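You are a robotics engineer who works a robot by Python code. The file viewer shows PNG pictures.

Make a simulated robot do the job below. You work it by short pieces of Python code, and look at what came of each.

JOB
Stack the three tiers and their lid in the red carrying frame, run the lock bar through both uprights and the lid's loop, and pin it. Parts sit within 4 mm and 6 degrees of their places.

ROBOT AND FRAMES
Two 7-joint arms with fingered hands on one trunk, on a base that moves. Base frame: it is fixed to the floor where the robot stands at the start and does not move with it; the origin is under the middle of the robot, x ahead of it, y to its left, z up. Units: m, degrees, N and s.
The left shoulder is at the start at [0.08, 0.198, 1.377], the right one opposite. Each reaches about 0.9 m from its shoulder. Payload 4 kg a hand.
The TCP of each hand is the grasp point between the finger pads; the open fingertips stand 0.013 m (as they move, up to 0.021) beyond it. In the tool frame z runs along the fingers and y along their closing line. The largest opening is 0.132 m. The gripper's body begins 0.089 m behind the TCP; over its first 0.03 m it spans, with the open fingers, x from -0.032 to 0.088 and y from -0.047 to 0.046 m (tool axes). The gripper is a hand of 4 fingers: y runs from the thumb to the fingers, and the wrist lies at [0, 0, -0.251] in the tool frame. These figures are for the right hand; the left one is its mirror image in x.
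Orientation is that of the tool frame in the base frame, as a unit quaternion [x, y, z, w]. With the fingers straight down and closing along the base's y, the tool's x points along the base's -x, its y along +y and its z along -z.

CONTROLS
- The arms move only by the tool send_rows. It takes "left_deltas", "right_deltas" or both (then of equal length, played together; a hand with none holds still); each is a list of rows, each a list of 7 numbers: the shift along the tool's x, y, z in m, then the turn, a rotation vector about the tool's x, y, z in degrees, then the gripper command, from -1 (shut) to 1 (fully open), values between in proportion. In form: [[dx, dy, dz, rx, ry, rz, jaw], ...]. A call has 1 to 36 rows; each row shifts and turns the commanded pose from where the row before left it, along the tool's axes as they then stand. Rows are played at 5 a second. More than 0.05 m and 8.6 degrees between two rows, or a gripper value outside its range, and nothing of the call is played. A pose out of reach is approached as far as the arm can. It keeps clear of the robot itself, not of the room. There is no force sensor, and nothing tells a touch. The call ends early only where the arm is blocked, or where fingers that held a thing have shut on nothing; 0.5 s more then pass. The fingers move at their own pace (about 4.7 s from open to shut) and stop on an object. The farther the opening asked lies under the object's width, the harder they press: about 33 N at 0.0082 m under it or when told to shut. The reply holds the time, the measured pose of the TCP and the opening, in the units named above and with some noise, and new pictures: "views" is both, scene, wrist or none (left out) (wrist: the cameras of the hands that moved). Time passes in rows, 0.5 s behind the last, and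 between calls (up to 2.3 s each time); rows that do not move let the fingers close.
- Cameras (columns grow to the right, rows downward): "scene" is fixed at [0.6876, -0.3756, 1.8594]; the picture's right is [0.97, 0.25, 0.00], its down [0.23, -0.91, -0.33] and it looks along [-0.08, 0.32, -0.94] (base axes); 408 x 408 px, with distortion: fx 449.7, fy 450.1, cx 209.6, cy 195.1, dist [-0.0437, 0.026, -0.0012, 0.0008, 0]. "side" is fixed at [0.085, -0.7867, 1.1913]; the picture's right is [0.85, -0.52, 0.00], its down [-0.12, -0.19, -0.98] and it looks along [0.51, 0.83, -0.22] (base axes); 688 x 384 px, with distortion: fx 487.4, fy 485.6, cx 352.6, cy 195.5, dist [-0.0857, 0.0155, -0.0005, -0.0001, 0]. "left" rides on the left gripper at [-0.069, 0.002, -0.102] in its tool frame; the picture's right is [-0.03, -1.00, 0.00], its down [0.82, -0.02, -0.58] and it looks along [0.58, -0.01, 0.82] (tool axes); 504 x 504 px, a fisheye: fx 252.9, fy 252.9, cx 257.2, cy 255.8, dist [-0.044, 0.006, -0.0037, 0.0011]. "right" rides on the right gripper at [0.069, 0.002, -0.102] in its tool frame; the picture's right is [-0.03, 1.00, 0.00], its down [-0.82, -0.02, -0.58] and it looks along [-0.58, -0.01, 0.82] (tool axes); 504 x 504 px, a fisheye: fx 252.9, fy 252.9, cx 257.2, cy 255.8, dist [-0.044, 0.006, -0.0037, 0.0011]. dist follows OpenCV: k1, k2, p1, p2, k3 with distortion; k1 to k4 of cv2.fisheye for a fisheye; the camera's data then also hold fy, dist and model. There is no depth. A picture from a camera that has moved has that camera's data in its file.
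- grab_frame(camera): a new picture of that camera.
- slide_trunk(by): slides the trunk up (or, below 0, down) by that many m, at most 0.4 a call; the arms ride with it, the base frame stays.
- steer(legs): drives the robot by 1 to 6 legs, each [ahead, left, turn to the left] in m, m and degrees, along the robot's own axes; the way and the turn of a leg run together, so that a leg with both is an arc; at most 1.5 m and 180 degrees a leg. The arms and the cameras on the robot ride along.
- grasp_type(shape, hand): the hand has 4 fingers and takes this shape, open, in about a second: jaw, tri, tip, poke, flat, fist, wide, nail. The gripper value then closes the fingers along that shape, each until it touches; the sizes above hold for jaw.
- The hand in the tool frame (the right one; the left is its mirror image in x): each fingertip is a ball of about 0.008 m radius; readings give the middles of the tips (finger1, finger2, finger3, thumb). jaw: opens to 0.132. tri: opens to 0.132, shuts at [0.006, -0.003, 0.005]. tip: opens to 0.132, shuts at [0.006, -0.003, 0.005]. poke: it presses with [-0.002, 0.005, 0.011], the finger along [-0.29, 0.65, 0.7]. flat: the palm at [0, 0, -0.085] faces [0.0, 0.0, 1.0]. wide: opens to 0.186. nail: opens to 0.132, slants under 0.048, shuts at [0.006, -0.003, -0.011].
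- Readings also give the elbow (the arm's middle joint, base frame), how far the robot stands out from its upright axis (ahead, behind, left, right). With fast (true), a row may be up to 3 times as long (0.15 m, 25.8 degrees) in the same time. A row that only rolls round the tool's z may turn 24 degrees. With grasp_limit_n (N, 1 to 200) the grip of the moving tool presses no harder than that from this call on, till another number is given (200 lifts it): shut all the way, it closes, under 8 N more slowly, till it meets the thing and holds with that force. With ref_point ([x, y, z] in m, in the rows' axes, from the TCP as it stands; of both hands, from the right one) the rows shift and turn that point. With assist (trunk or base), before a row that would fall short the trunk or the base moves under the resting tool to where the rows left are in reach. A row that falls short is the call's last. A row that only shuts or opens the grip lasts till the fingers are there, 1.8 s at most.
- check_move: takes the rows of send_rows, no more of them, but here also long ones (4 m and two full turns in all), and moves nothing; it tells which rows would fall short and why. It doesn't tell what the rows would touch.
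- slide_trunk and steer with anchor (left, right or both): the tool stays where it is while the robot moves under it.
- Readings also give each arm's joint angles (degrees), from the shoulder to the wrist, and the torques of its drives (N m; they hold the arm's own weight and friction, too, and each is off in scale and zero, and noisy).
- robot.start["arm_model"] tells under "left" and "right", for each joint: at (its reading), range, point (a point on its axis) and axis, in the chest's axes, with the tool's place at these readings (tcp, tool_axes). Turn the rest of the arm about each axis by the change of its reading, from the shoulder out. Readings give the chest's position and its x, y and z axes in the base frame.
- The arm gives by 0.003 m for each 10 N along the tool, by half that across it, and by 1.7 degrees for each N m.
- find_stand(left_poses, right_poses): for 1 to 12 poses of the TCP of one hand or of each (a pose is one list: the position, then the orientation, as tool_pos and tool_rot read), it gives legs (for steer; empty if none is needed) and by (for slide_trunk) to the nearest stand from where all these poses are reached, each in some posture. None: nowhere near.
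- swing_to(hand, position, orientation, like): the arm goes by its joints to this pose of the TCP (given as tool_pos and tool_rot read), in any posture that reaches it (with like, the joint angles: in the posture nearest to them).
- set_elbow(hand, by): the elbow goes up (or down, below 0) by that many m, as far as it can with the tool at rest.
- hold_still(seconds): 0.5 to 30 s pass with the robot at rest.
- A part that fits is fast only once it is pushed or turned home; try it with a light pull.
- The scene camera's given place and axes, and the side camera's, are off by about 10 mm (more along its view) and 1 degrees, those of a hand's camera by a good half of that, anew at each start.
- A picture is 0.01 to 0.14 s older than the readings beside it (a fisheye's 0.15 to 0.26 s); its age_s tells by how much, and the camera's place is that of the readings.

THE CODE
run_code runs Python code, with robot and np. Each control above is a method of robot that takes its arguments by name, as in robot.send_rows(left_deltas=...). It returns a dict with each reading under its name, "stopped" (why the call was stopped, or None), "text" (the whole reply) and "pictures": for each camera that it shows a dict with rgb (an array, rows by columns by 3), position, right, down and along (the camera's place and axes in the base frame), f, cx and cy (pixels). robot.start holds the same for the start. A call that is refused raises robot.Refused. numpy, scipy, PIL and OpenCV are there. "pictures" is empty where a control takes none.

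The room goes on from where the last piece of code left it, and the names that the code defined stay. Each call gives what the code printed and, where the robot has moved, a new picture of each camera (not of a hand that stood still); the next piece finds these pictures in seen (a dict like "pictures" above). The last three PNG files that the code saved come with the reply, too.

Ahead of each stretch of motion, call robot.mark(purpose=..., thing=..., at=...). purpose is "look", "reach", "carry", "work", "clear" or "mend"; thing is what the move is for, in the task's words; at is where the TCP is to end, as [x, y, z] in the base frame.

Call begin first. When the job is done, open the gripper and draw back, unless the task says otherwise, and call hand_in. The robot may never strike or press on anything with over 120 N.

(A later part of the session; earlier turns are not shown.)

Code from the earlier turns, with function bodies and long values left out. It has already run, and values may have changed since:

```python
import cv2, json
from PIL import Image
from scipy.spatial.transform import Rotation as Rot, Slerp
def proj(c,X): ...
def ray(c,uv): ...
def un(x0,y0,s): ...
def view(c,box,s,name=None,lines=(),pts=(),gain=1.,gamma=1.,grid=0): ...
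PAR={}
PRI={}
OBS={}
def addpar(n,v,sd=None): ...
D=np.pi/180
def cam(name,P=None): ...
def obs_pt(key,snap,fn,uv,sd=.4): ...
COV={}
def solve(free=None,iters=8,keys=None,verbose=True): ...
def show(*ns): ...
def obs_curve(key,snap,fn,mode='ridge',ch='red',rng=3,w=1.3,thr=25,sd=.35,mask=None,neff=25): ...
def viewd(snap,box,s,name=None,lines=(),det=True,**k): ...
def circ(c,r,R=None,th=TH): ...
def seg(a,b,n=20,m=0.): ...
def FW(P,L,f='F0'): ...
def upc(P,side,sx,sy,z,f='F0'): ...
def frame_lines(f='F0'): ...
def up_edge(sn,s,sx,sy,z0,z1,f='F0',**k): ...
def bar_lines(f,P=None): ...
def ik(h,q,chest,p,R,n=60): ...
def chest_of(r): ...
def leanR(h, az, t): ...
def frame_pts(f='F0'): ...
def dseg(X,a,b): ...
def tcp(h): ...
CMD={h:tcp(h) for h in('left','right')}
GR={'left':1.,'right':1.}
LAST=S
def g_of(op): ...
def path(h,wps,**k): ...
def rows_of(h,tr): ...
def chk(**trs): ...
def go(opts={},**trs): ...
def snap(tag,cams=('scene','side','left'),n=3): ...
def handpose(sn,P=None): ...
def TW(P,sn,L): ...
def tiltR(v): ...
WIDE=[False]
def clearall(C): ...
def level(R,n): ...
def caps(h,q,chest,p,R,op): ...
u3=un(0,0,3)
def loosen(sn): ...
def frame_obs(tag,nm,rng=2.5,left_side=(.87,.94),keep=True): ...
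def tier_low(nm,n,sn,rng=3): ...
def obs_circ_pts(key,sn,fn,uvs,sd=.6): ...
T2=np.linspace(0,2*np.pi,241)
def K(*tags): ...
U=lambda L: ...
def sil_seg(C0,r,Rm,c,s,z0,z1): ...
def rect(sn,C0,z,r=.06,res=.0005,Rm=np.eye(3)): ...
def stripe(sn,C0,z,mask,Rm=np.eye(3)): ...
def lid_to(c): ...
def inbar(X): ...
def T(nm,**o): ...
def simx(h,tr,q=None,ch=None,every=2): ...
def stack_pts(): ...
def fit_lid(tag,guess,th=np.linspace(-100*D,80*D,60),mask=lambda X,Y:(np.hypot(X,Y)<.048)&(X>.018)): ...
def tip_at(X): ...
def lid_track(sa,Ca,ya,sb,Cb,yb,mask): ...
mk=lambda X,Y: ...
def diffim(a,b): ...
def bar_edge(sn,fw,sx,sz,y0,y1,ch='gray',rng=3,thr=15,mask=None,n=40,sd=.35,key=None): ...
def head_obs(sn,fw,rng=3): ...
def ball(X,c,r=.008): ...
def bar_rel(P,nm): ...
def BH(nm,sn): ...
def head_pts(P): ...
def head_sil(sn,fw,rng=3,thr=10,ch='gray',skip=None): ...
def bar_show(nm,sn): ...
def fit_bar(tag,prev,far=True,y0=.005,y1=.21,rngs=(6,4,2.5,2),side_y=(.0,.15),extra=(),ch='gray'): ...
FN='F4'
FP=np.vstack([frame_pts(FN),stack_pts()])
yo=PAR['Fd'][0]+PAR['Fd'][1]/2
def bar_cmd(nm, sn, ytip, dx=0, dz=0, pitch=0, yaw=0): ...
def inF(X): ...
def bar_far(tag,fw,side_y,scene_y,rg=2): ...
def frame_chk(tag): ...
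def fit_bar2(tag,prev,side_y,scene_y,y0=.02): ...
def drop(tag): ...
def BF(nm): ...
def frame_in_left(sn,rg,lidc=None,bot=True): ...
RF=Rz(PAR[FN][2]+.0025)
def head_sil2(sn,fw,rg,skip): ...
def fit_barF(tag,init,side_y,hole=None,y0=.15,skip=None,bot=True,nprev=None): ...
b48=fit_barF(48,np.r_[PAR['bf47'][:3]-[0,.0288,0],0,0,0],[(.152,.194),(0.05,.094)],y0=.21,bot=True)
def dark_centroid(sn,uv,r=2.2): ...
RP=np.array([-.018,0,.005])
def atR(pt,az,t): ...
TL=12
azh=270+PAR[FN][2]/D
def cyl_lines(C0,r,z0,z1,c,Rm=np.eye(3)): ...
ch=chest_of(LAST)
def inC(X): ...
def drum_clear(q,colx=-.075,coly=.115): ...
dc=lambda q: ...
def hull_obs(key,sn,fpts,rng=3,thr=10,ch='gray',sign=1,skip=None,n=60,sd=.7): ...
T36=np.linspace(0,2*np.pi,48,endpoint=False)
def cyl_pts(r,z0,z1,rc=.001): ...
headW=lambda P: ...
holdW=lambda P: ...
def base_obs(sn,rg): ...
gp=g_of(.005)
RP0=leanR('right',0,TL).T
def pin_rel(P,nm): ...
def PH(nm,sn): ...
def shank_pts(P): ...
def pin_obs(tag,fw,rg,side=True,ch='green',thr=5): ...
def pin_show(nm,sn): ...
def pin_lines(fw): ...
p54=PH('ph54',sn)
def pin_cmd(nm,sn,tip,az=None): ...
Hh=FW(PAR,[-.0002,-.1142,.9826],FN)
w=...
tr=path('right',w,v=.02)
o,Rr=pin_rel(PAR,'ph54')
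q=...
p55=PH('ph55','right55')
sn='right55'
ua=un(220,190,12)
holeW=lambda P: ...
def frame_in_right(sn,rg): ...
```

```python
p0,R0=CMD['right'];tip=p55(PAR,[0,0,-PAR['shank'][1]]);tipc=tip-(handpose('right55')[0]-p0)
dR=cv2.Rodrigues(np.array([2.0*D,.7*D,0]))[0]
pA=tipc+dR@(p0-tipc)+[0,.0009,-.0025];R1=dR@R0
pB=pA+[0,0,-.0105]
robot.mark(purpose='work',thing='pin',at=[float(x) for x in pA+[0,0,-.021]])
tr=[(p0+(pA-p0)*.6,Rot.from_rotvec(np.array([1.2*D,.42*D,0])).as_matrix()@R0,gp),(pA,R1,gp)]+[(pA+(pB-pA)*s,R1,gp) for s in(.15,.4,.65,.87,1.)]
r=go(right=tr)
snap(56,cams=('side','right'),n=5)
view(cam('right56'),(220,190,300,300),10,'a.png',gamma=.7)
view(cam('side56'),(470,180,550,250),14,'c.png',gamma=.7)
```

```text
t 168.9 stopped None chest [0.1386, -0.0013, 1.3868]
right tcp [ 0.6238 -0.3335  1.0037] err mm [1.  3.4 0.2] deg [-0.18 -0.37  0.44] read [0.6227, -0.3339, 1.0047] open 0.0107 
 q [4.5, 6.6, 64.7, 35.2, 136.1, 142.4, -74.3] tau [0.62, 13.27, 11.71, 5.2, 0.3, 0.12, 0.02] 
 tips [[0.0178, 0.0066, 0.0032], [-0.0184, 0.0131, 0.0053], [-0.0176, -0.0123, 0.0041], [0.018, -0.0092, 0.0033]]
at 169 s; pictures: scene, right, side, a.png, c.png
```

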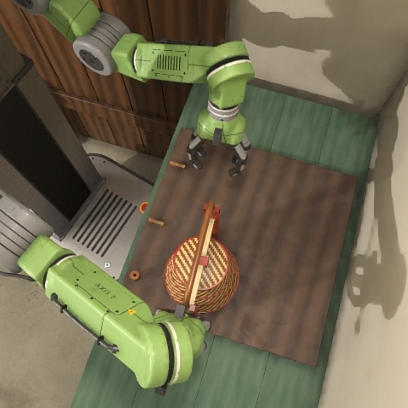

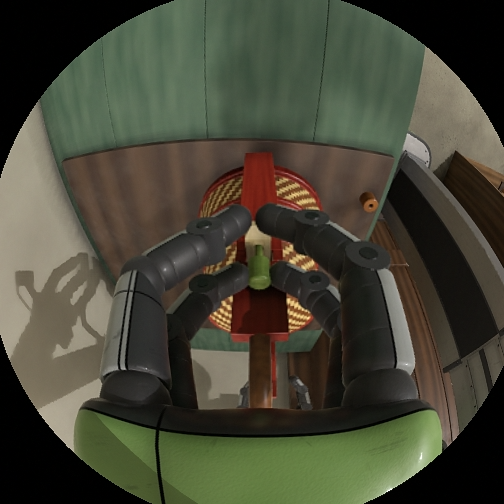

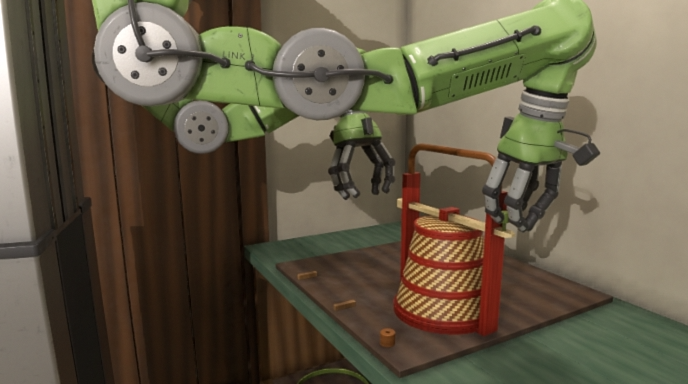

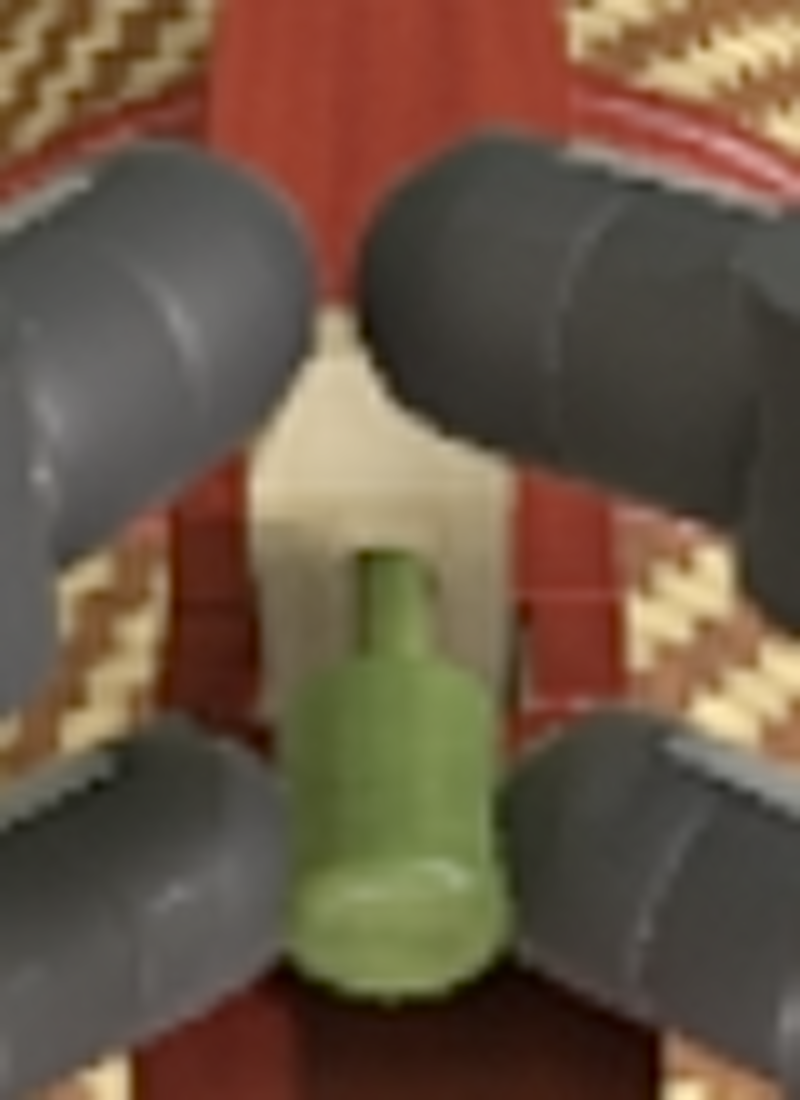

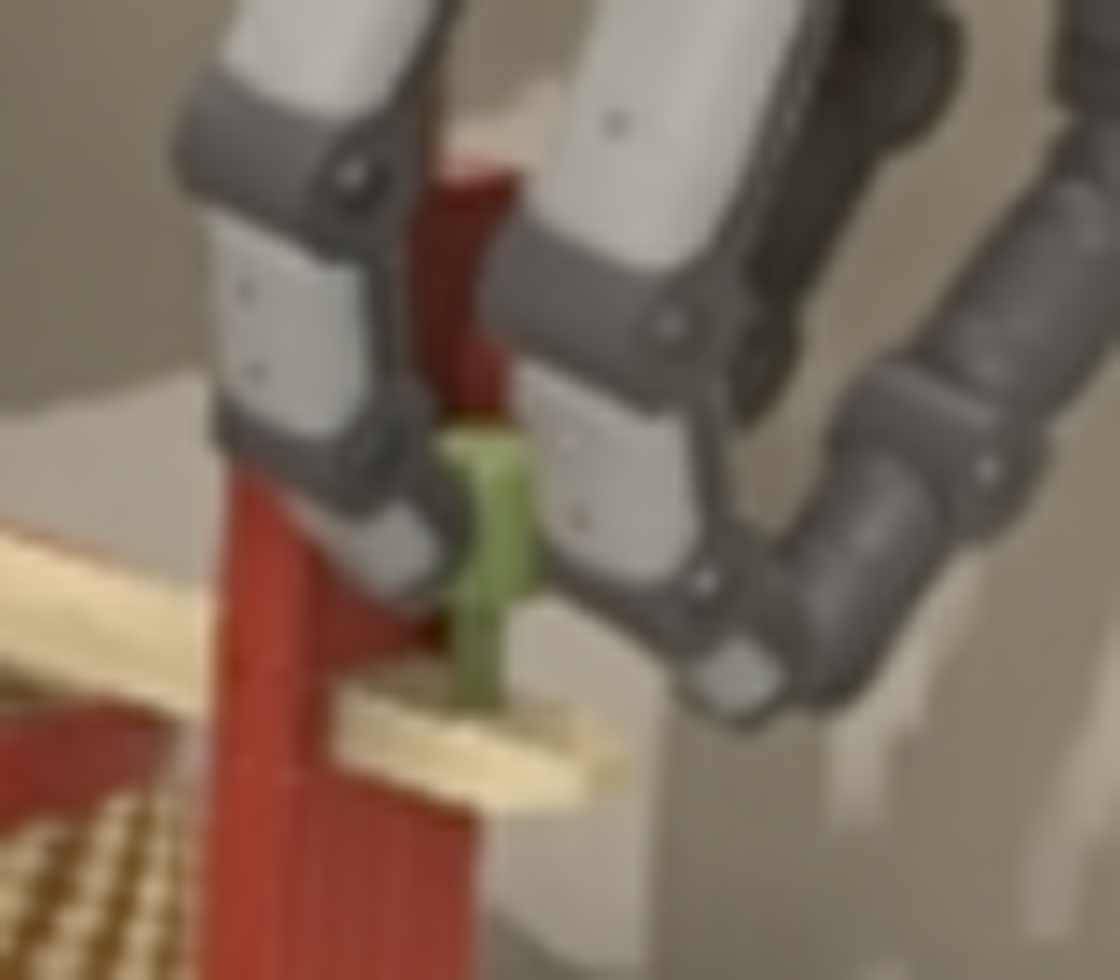

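```python
p0,R0=CMD['right']
r=go(right=[(p0+np.array([0,0,-.0115])*s,R0,gp) for s in(.15,.4,.65,.87,1.)])
snap(57,cams=('side','right'),n=5)
view(cam('right57'),(220,190,300,300),10,'a.png',gamma=.7)
view(cam('side57'),(470,190,550,260),14,'c.png',gamma=.7)
```

```text
t 170.6 stopped None chest [0.1386, -0.0013, 1.3868]
right tcp [ 0.623  -0.3339  0.993 ] err mm [0.2 3.  1. ] deg [-0.16 -0.34  0.46] read [0.6228, -0.3342, 0.994] open 0.0091 
 q [4.6, 6.6, 62.6, 36.3, 137.6, 140.4, -73.0] tau [-0.1, 13.01, 12.04, 6.04, 0.15, 0.13, 0.03] 
 tips [[0.0179, 0.0036, 0.0019], [-0.0175, 0.0124, 0.004], [-0.0176, -0.0123, 0.0041], [0.0175, -0.0063, 0.0028]]
at 171 s; pictures: scene, right, side, a.png, c.png
```

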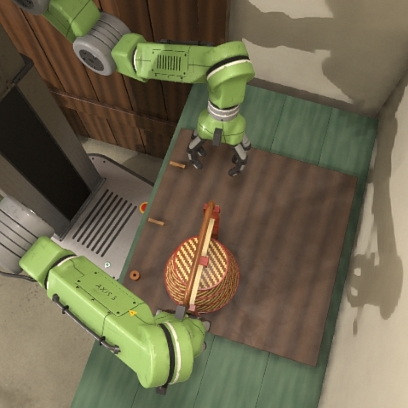

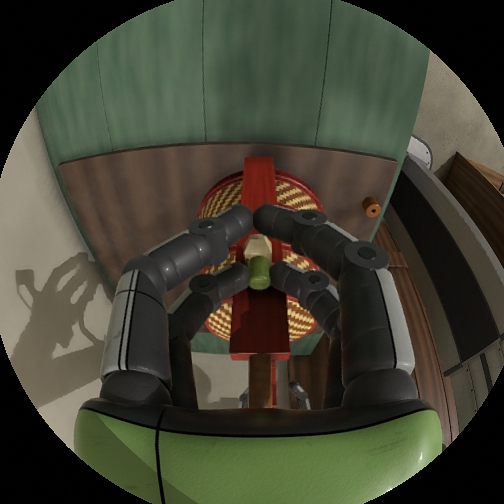

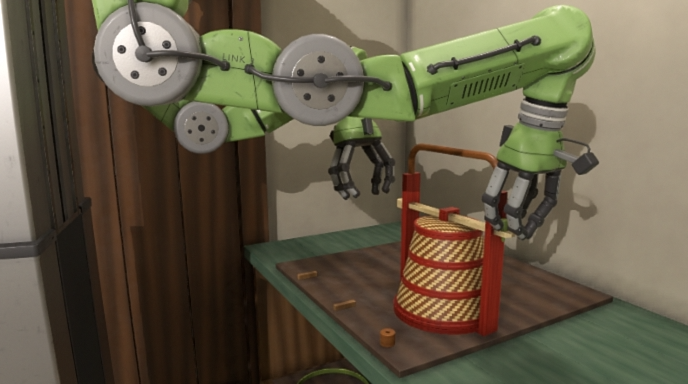

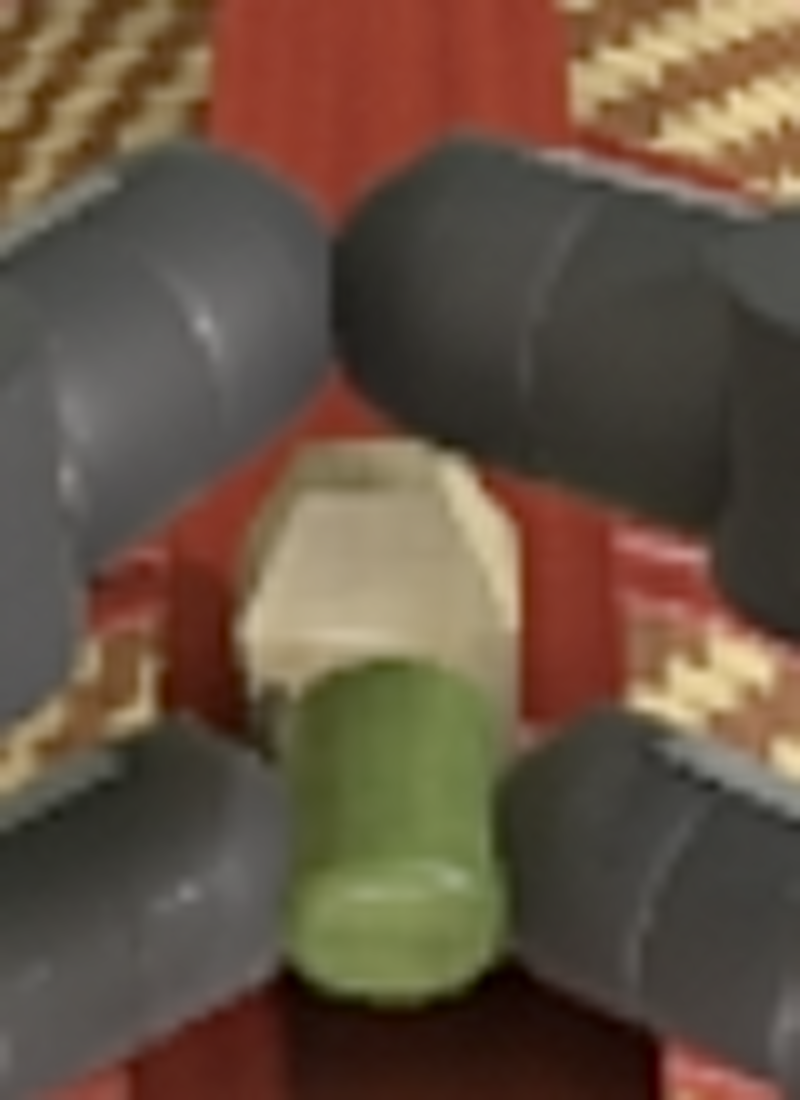

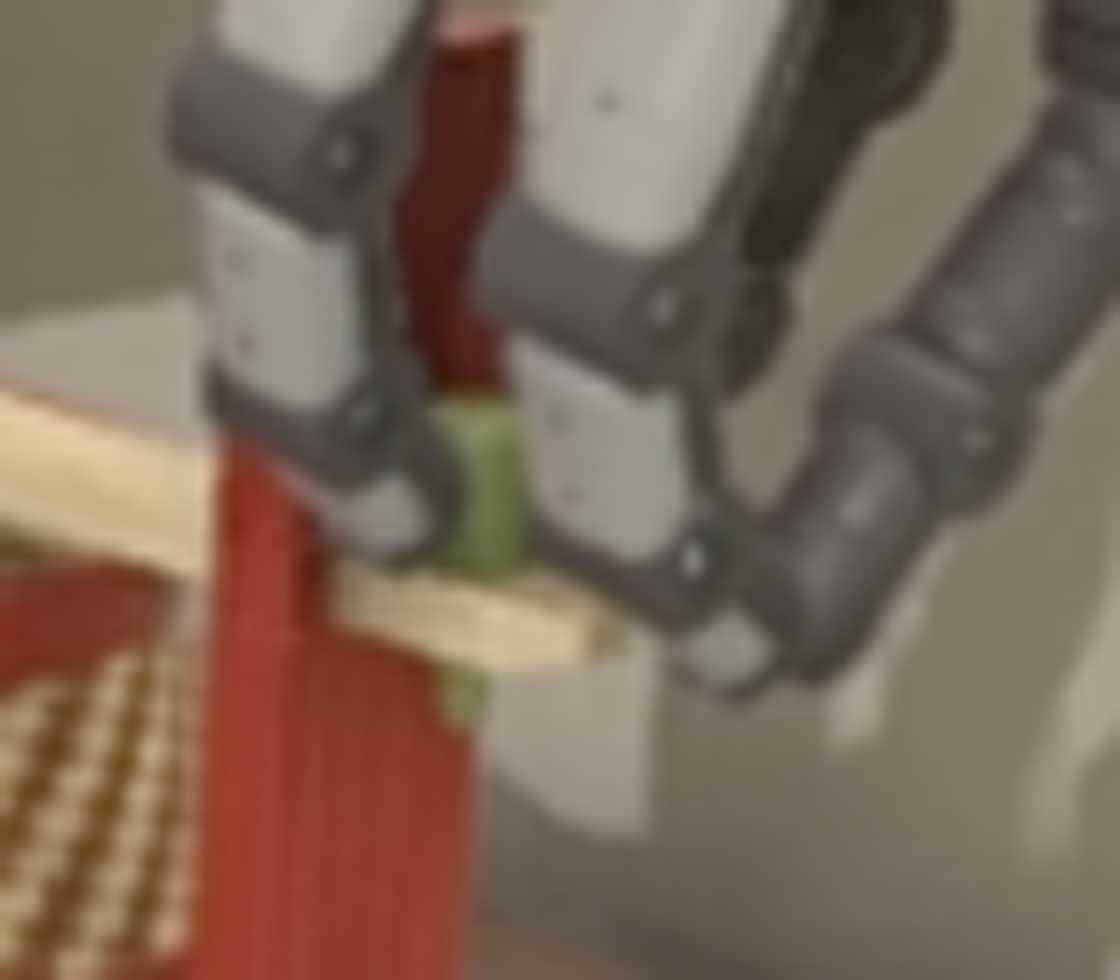

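```python
p0,R0=CMD['right'];p1=p0+[0,0,-.0009];go_=g_of(.055)
pe=p1+RF@[-.055,-.10,.025]
r=go(right=[(p1,R0,gp)])
robot.mark(purpose='clear',thing='pin',at=[float(x) for x in pe])
r=go(right=[(p1,R0,go_)])
if r['right_opening']>.045:
    tr=path('right',[(p1+RF@[0,-.03,.006],R0),(pe,R0)],v=.02)
    q=LAST['right_joint angles']
    for p,R,g in tr: q,e=ik('right',q,ch,p,R);assert dc(q)>.03 and e<.002
    t_=robot.check_move(right_deltas=rows_of('right',tr))['text'];print(t_)
    if t_.startswith('every'): r=go(right=tr)
snap(58,cams=('scene','side','left','right'),n=6);frame_chk(58)
view(cam('side58'),(380,135,540,345),6,'c.png',gamma=.8)
view(cam('right58'),(130,150,350,420),5,'a.png',gamma=.8)
view(cam('scene58'),(155,190,255,340),8,'b.png',gamma=.8)
```

```text
t 171.3 stopped None chest [0.1387, -0.0012, 1.3868]
right tcp [ 0.6226 -0.3344  0.9925] err mm [-0.2  2.5  1.5] deg [-0.27 -0.33  0.42] read [0.622, -0.3355, 0.9921] open 0.0099 
 q [4.6, 6.7, 62.4, 36.3, 137.7, 140.2, -73.0] tau [-0.16, 12.23, 11.56, 5.02, 0.26, 0.02, 0.03] 
 tips [[0.0179, 0.0036, 0.0019], [-0.0175, 0.0124, 0.004], [-0.0176, -0.0123, 0.0041], [0.0182, -0.0078, 0.0029]]
t 172.5 stopped None chest [0.1386, -0.0013, 1.3868]
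right tcp [ 0.6222 -0.3341  0.9921] err mm [-0.5  2.8  1.1] deg [-0.28 -0.32  0.43] read [0.6217, -0.3352, 0.9917] open 0.0548 
 q [4.6, 6.6, 62.4, 36.4, 137.7, 140.2, -72.9] tau [0.16, 13.56, 11.72, 5.54, 0.2, 0.19, 0.03] 
 tips [[0.0174, 0.0358, 0.0057], [-0.0184, 0.035, 0.0044], [-0.0179, -0.0357, 0.0051], [0.0181, -0.0349, 0.0048]]
every row is in reach
right fingertips at the last pose, as now bent (base frame): [[0.535, -0.454, 1.009], [0.535, -0.418, 1.016], [0.605, -0.417, 1.017], [0.606, -0.452, 1.009]]
t 174.7 stopped None chest [0.1383, -0.0016, 1.3868]
right tcp [ 0.5715 -0.4364  1.0172] err mm [1.3 1.8 1.2] deg [-0.25 -0.44  0.28] read [0.5689, -0.4365, 1.018] open 0.0547 
 q [17.9, 5.9, 71.3, 28.6, 132.2, 146.0, -90.7] tau [-0.32, 13.5, 11.29, 5.02, 0.13, 0.19, -0.04] 
 tips [[0.0179, 0.0347, 0.0047], [-0.0184, 0.035, 0.0044], [-0.0179, -0.0357, 0.0051], [0.0181, -0.0349, 0.0048]]
F_58 [ 0.6206 -0.2026  0.0234] moved mm,deg [-0.5829 -0.8472  0.0975]
at 175 s; pictures: scene, right, side, c.png, a.png, b.png
```

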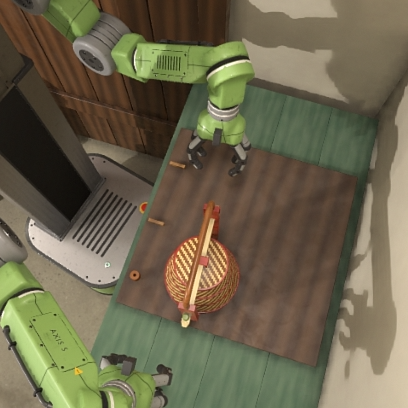

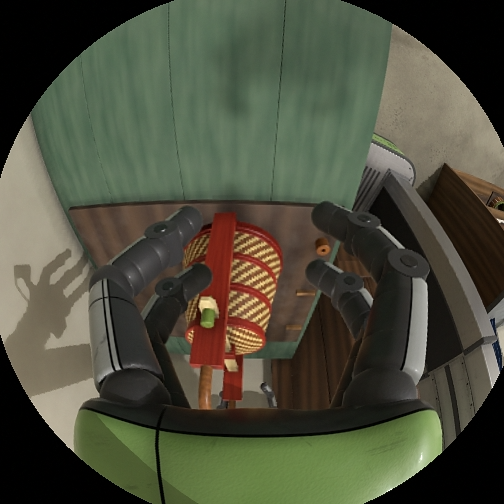

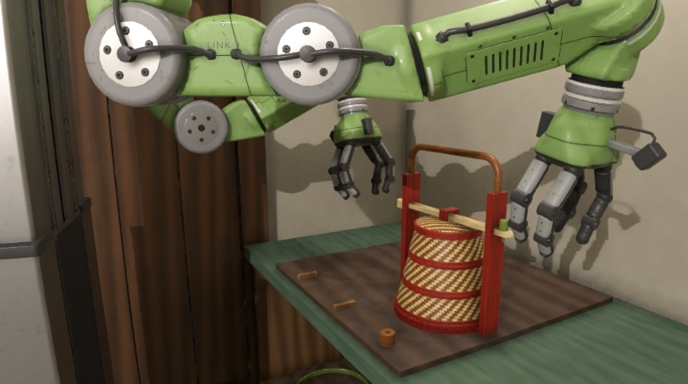

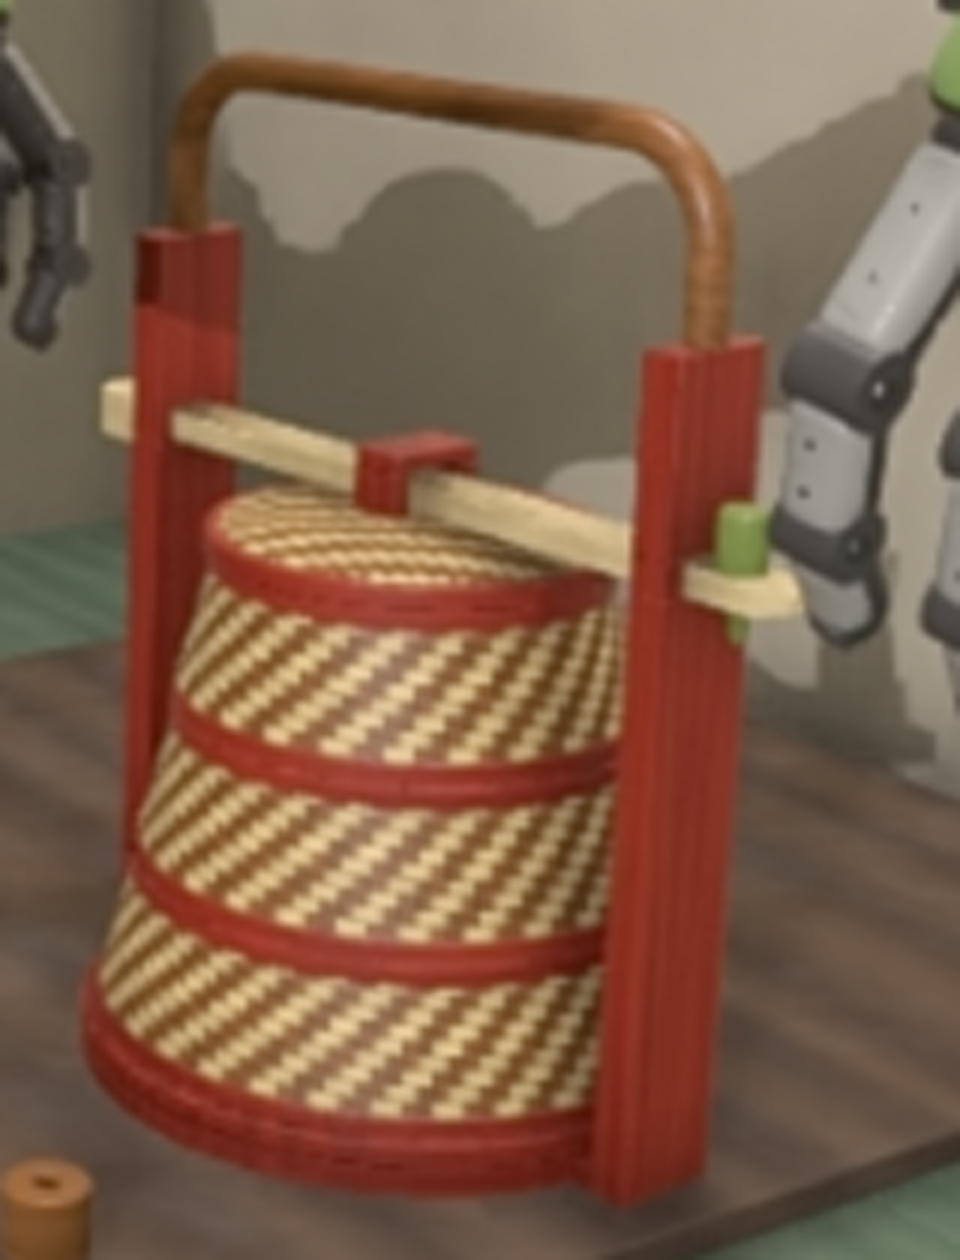

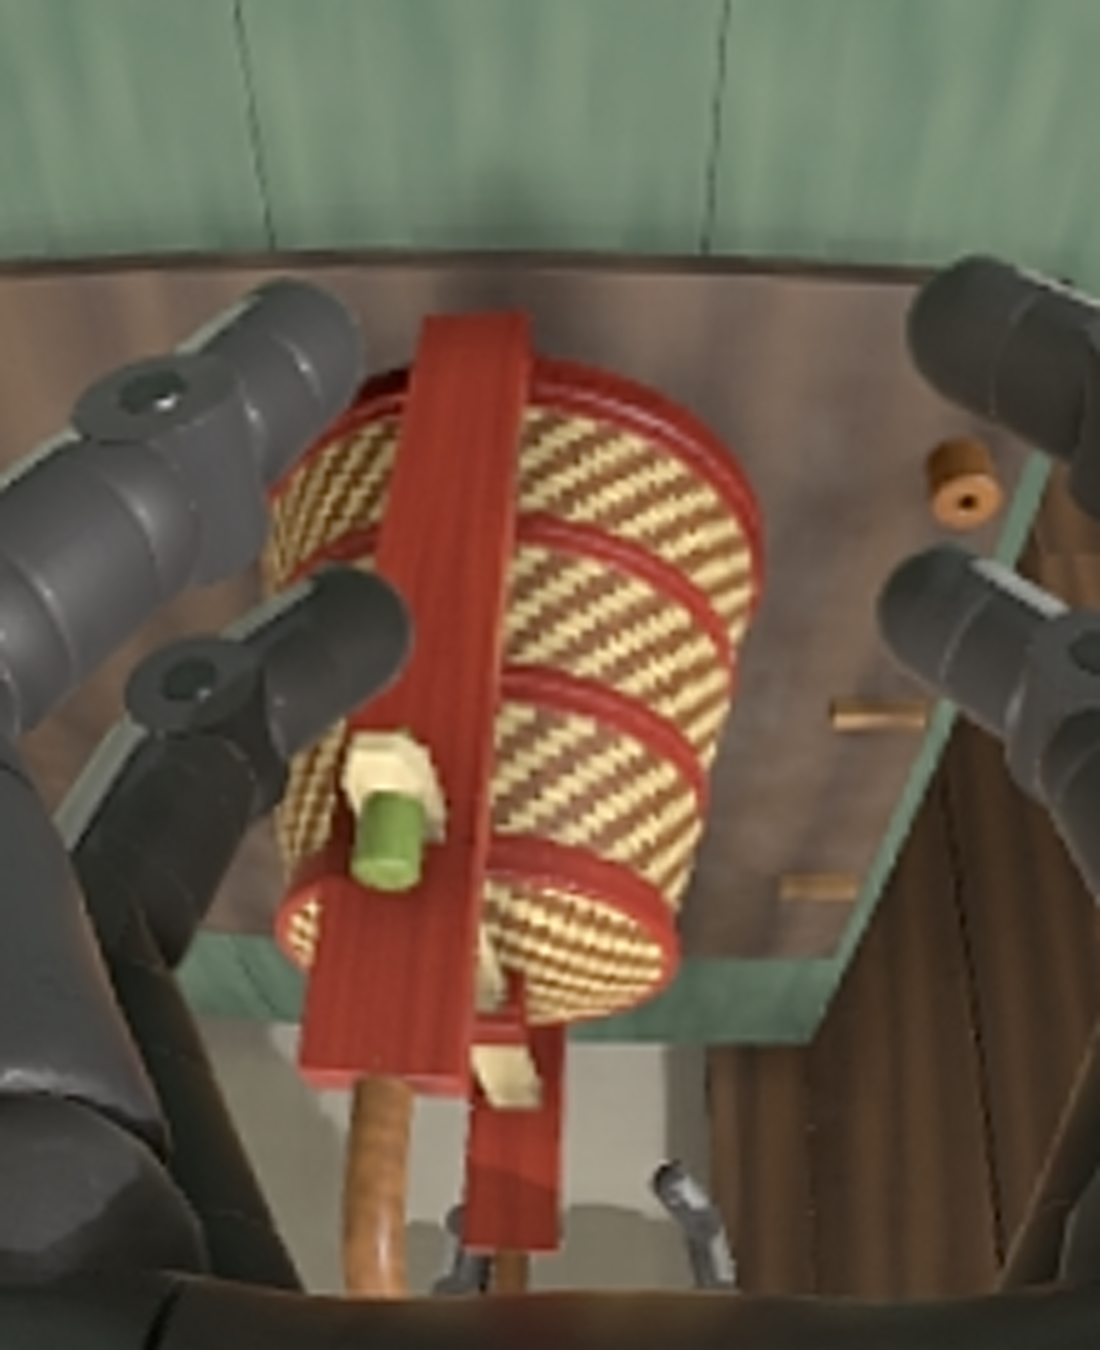

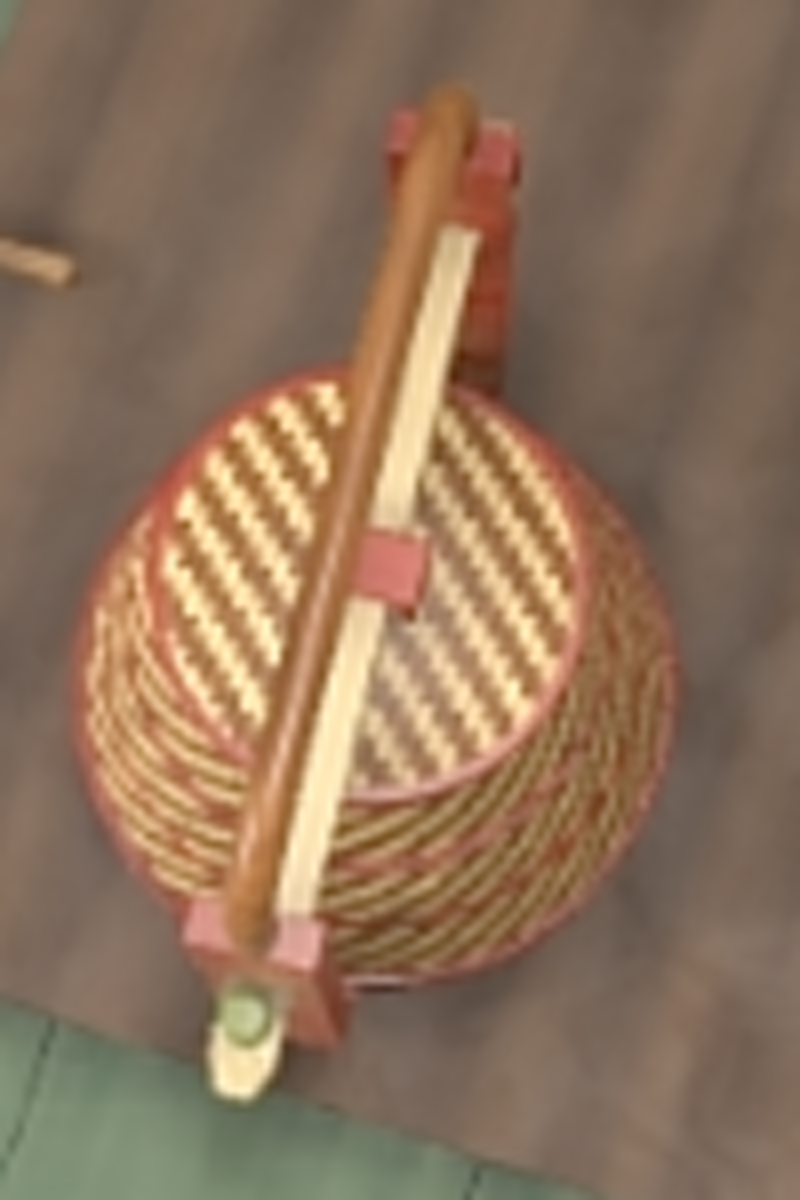

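```python
drop(58);addpar('F5',PAR['F4'],[.003,.003,.02]);FN='F5'
for s_ in('left58','right58'): loosen(s_)
for n,src in(('L','L_30'),('M','M_30'),('S','S_36')): addpar(n+'_58',PAR[src],[.003,.003,.001,.01,.01])
addpar('bf58',PAR['bf48'],[.002,.003,.001,.01,.02,.01]);b58=BF('bf58');addpar('pinF',[0,-.1146,.9826,0,0],[.003,.003,.003,.2,.2])
pinW=lambda P,L:FW(P,np.array(L)@tiltR(P['pinF'][3:]).T+P['pinF'][:3],FN)
FREE=['F5','n_left58','n_right58']
for it,rg in enumerate((4,2.5,2,2)):
    frame_obs(58,'F5',rng=2);OBS.pop('up11-1_side58',None)
    frame_in_left('left58',rg);frame_in_right('right58',rg)
    for k_ in('up-1-1-1_right58','uplow-1_right58','up1-11_left58','uplow-1_left58'): OBS.pop(k_,None)
    if it>0:
        for n in'LMS':
            for s_ in('side58','left58','right58'): tier_low(n+'_58',n,s_,2)
        hull_obs('head','left58',lambda P:b58(P,head_pts(P)),rg+1,12,'G')
        qq=proj(cam('side58'),b58(PAR,[-.013,.23,0]))[0];hull_obs('head','side58',lambda P:b58(P,head_pts(P)),2,8,'G',skip=lambda Q:Q[:,0]>qq[0],n=40)
        for s_ in('right58','side58','scene58'): hull_obs('pinhead',s_,lambda P:pinW(P,cyl_pts(P['pind'][0],0,P['pind'][1])),2.5,4,'green',n=30)
        FREE=['F5','n_left58','n_right58','L_58','M_58','S_58','bf58','pinF']
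    solve(free=FREE,keys=K(58),verbose=it==3)
F=PAR['F5'];print('frame',F,'from start mm',np.hypot(*(F-PAR['F0'])[:2])*1e3,'deg',(F-PAR['F0'])[2]/D)
for n in'LMS': print(n,'off mm',np.round((PAR[n+'_58'][:2]-F[:2])*1e3,1),'z',PAR[n+'_58'][2])
xy,yw,_=lid_track('scene37',PAR['lid_37'][:3],1.5,'scene58',PAR['lid_37'][:3],1.5,mk);print('lid off',(xy-F[:2])*1e3,'turn',yw-F[2]/D)
print('bar head gap mm',(PAR['bf58'][1]+.0286-yo)*1e3);print('pin',PAR['pinF'][:3],PAR['pinF'][3:]/D)
FP=np.vstack([frame_pts('F5'),stack_pts(),np.c_[b58(PAR,seg([0,-.02,0],[0,.237,0],40)),np.full(40,.012)]])
for h in('left','right'):
    WIDE[0]=h=='left';C=caps(h,LAST[h+'_joint angles'],chest_of(LAST),*tcp(h),(GR[h]+1)*.066)
    print(h,'clear of the carrier by',min((dseg(FP[:,:3],a,b)-FP[:,3]).min()-r_ for n,a,b,r_ in C))
```

```text
Traceback (most recent call last):
  File "code131", line 3, in <module>
    for n,src in(('L','L_30'),('M','M_30'),('S','S_36')): addpar(n+'_58',PAR[src],[.003,.003,.001,.01,.01])
                                                          ~~~~~~^^^^^^^^^^^^^^^^^^^^^^^^^^^^^^^^^^^^^^^^^^^
  File "code6", line 8, in addpar
    if sd is not None: PRI[n]=(PAR[n].copy(),np.broadcast_to(np.array(sd,float),PAR[n].shape).copy())
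                                             ~~~~~~~~~~~~~~~^^^^^^^^^^^^^^^^^^^^^^^^^^^^^^^^^
ValueError: operands could not be broadcast together with remapped shapes [original->remapped]: (5,)  and requested shape (3,)
at 175 s; pictures: none, as the robot has not moved
```

```python
for n,src in(('L','L_30'),('M','M_30'),('S','S_36')): addpar(n+'_58',PAR[src][:3],[.003,.003,.001])
addpar('bf58',PAR['bf48'],[.002,.003,.001,.01,.02,.01]);b58=BF('bf58');addpar('pinF',[0,-.1146,.9826,0,0],[.003,.003,.003,.2,.2])
pinW=lambda P,L:FW(P,np.array(L)@tiltR(P['pinF'][3:]).T+P['pinF'][:3],FN)
FREE=['F5','n_left58','n_right58']
for it,rg in enumerate((4,2.5,2,2)):
    frame_obs(58,'F5',rng=2);OBS.pop('up11-1_side58',None)
    frame_in_left('left58',rg);frame_in_right('right58',rg)
    for k_ in('up-1-1-1_right58','uplow-1_right58','up1-11_left58','uplow-1_left58'): OBS.pop(k_,None)
    if it>0:
        for n in'LMS':
            for s_ in('side58','left58','right58'): tier_low(n+'_58',n,s_,2)
        hull_obs('head','left58',lambda P:b58(P,head_pts(P)),rg+1,12,'G')
        qq=proj(cam('side58'),b58(PAR,[-.013,.23,0]))[0];hull_obs('head','side58',lambda P:b58(P,head_pts(P)),2,8,'G',skip=lambda Q:Q[:,0]>qq[0],n=40)
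        for s_ in('right58','side58','scene58'): hull_obs('pinhead',s_,lambda P:pinW(P,cyl_pts(P['pind'][0],0,P['pind'][1])),2.5,4,'green',n=30)
        FREE=['F5','n_left58','n_right58','L_58','M_58','S_58','bf58','pinF']
    solve(free=FREE,keys=K(58),verbose=it==3)
F=PAR['F5'];print('frame',F,'from start mm',np.hypot(*(F-PAR['F0'])[:2])*1e3,'deg',(F-PAR['F0'])[2]/D)
for n in'LMS': print(n,'off mm',np.round((PAR[n+'_58'][:2]-F[:2])*1e3,1),'z',PAR[n+'_58'][2],COV[n+'_58'])
xy,yw,_=lid_track('scene37',PAR['lid_37'][:3],1.5,'scene58',PAR['lid_37'][:3],1.5,mk);print('lid off',(xy-F[:2])*1e3,'turn',yw-F[2]/D)
print('bar head gap mm',(PAR['bf58'][1]+.0286-yo)*1e3);print('pin',PAR['pinF'][:3],PAR['pinF'][3:]/D)
FP=np.vstack([frame_pts('F5'),stack_pts(),np.c_[b58(PAR,seg([0,-.02,0],[0,.237,0],40)),np.full(40,.012)]])
for h in('left','right'):
    WIDE[0]=h=='left';C=caps(h,LAST[h+'_joint angles'],chest_of(LAST),*tcp(h),(GR[h]+1)*.066)
    print(h,'clear of the carrier by',min((dseg(FP[:,:3],a,b)-FP[:,3]).min()-r_ for n,a,b,r_ in C))
```

```text
iters 7 rms 0.41666666666666674 worst [('up-1-1-1_scene58', 1.4), ('tray_scene58', 0.9), ('head_left58', 0.9), ('rimlowM_left58', 0.7), ('rimlowL_left58', 0.6), ('pinhead_side58', 0.6), ('pinhead_scene58', 0.6), ('uptop_left58', 0.5)]
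frame [ 0.6208 -0.2025  0.023 ] from start mm 15.935513116400568 deg 3.8300116506544346
L off mm [ 1.2 -1. ] z 0.8674622863016367 [0.0004 0.0004 0.0003]
M off mm [1.2 0. ] z 0.9120462811071236 [0.0004 0.0005 0.0003]
S off mm [1.1 0.4] z 0.95741698818276 [0.0005 0.0006 0.0003]
lid off [1.1974 1.0579] turn 0.19408086781821843
bar head gap mm 2.1926676176041577
pin [-0.0005 -0.114   0.9821] [-6.2726  4.2747]
left clear of the carrier by 0.05986669355596078
right clear of the carrier by 0.07067877705850487
at 175 s; pictures: none, as the robot has not moved
```

```python
keys=[]
for s_ in('right58','side58','scene58'): addpar('o_'+s_,np.zeros(3),[.0008]*3)
PAR['pinF']=np.array([0,-.114,.9826,0,0.])
for it in range(3):
    for s_ in('right58','side58','scene58'):
        q0=proj(cam(s_),pinW(PAR,[0,0,0]))[0]
        hull_obs('pinhead',s_,lambda P,s_=s_:pinW(P,cyl_pts(P['pind'][0],0,P['pind'][1]))+P['o_'+s_],2.5,4,'green',n=40,skip=(lambda Q,q0=q0:Q[:,1]>q0[1]-1) if s_=='side58' else None)
    qq=proj(cam('side58'),pinW(PAR,[0,0,-.012]))[0]
    hull_obs('shank','side58',lambda P:pinW(P,shank_pts(P))+P['o_side58'],2,4,'green',skip=lambda Q:Q[:,1]<qq[1],n=40)
    solve(free=['pinF','o_right58','o_side58','o_scene58'],keys=K(58),verbose=False)
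print(PAR['pinF'][:3],PAR['pinF'][3:]/D,COV['pinF'][3:]/D)
ims=[]
for s_ in('right58','side58','scene58'):
    c=cam(s_);C0=FW(PAR,PAR['pinF'][:3],FN)+PAR['o_'+s_];q=proj(c,C0+[0,0,.004])[0].astype(int)
    ims.append(view(c,(q[0]-20,q[1]-20,q[0]+20,q[1]+20),15,None,gamma=.8,lines=cyl_lines(C0,.0062,0,.016,c)+[seg(C0-[0,0,.02],C0+[0,0,.016])]))
Image.fromarray(np.hstack(ims)).save('a.png')
```

```text
[-0.0006 -0.1139  0.9822] [-5.4121  4.7981] [1.4348 1.2892]
at 175 s; pictures: a.png
```

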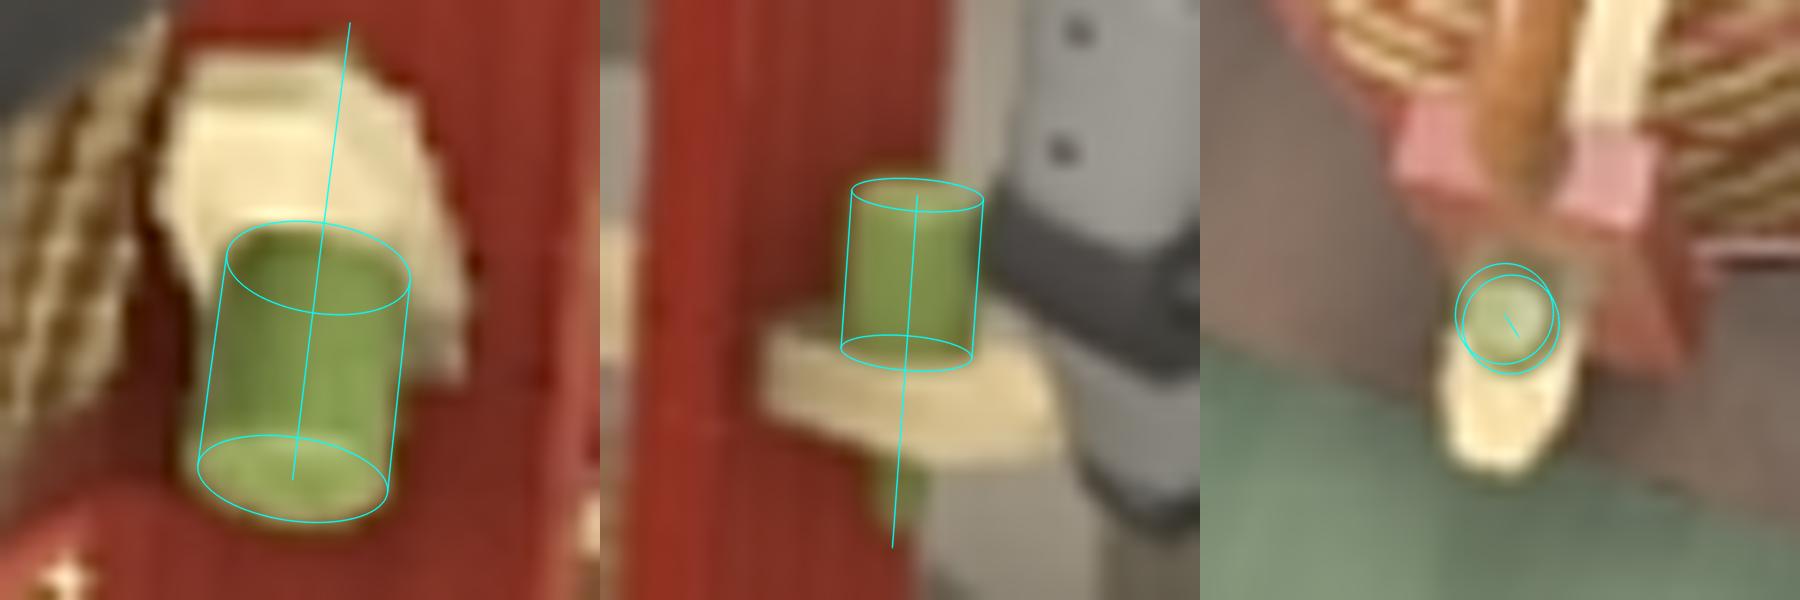

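```python
c=cam('right58');C0=FW(PAR,PAR['pinF'][:3],FN)+PAR['o_right58'];q=proj(c,C0+[0,0,.004])[0].astype(int);ur=un(q[0]-20,q[1]-20,15)
addpar('bloom',[0.,0,0],[.0006]*3)
obs_pt('pintip_right58','right58',lambda P:pinW(P,[0,0,-.018])+P['o_right58'],ur(344,52),.4)
for it in range(3):
    for i,s_ in enumerate(('right58','side58','scene58')):
        q0=proj(cam(s_),pinW(PAR,[0,0,0]))[0]
        hull_obs('pinhead',s_,lambda P,s_=s_,i=i:pinW(P,cyl_pts(.006+P['bloom'][i],-P['bloom'][i],.016+P['bloom'][i]))+P['o_'+s_],2.5,4,'green',n=40,skip=(lambda Q,q0=q0:Q[:,1]>q0[1]-1) if s_=='side58' else None)
    solve(free=['pinF','o_right58','o_side58','o_scene58','bloom'],keys=K(58),verbose=False)
print(PAR['pinF'][:3],PAR['pinF'][3:]/D,COV['pinF'][3:]/D,PAR['bloom'],OBS['pintip_right58'](PAR))
# independent: planes through top centre and tip in the two oblique views
c2=cam('side58');q2=proj(c2,FW(PAR,[-.0006,-.1139,.9822],FN)+[0,0,.004])[0].astype(int);us=un(q2[0]-20,q2[1]-20,15)
n1=np.cross(ray(c,ur(292,482)),ray(c,ur(344,52)));n2=np.cross(ray(c2,us(317,196)),ray(c2,us(299,505)))
a=np.cross(n1,n2);a/=np.linalg.norm(a);print('axis',a,'lean deg',np.degrees(np.arccos(abs(a[2]))))
view(c,(q[0]-20,q[1]-25,q[0]+20,q[1]+20),22,'a.png',gamma=.8)
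```

```text
[-0.     -0.1132  0.9821] [-1.3407  1.2542] [1.1179 0.8172] [ 0.0003 -0.      0.0008] [ 0.1592 -0.6114]
axis [ 0.0005 -0.0151 -0.9999] lean deg 0.8659667431983533
at 175 s; pictures: a.png
```

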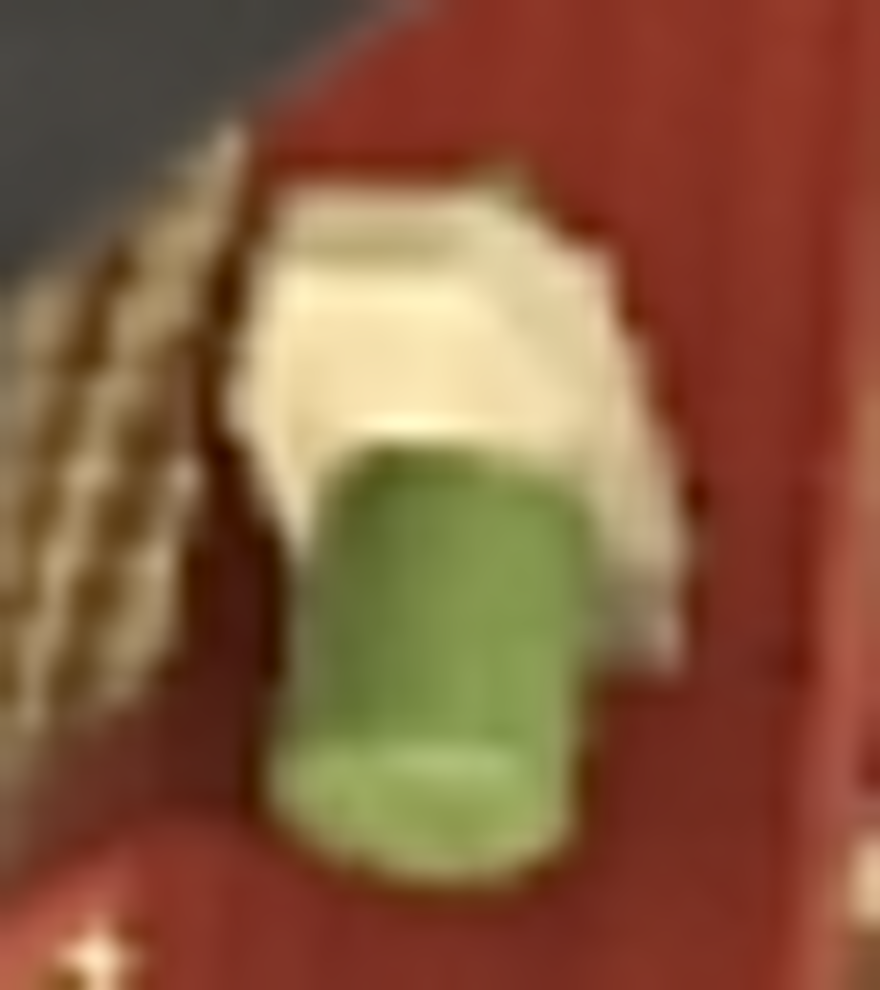

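Request:
hand_in()

```text
Handed in.
```

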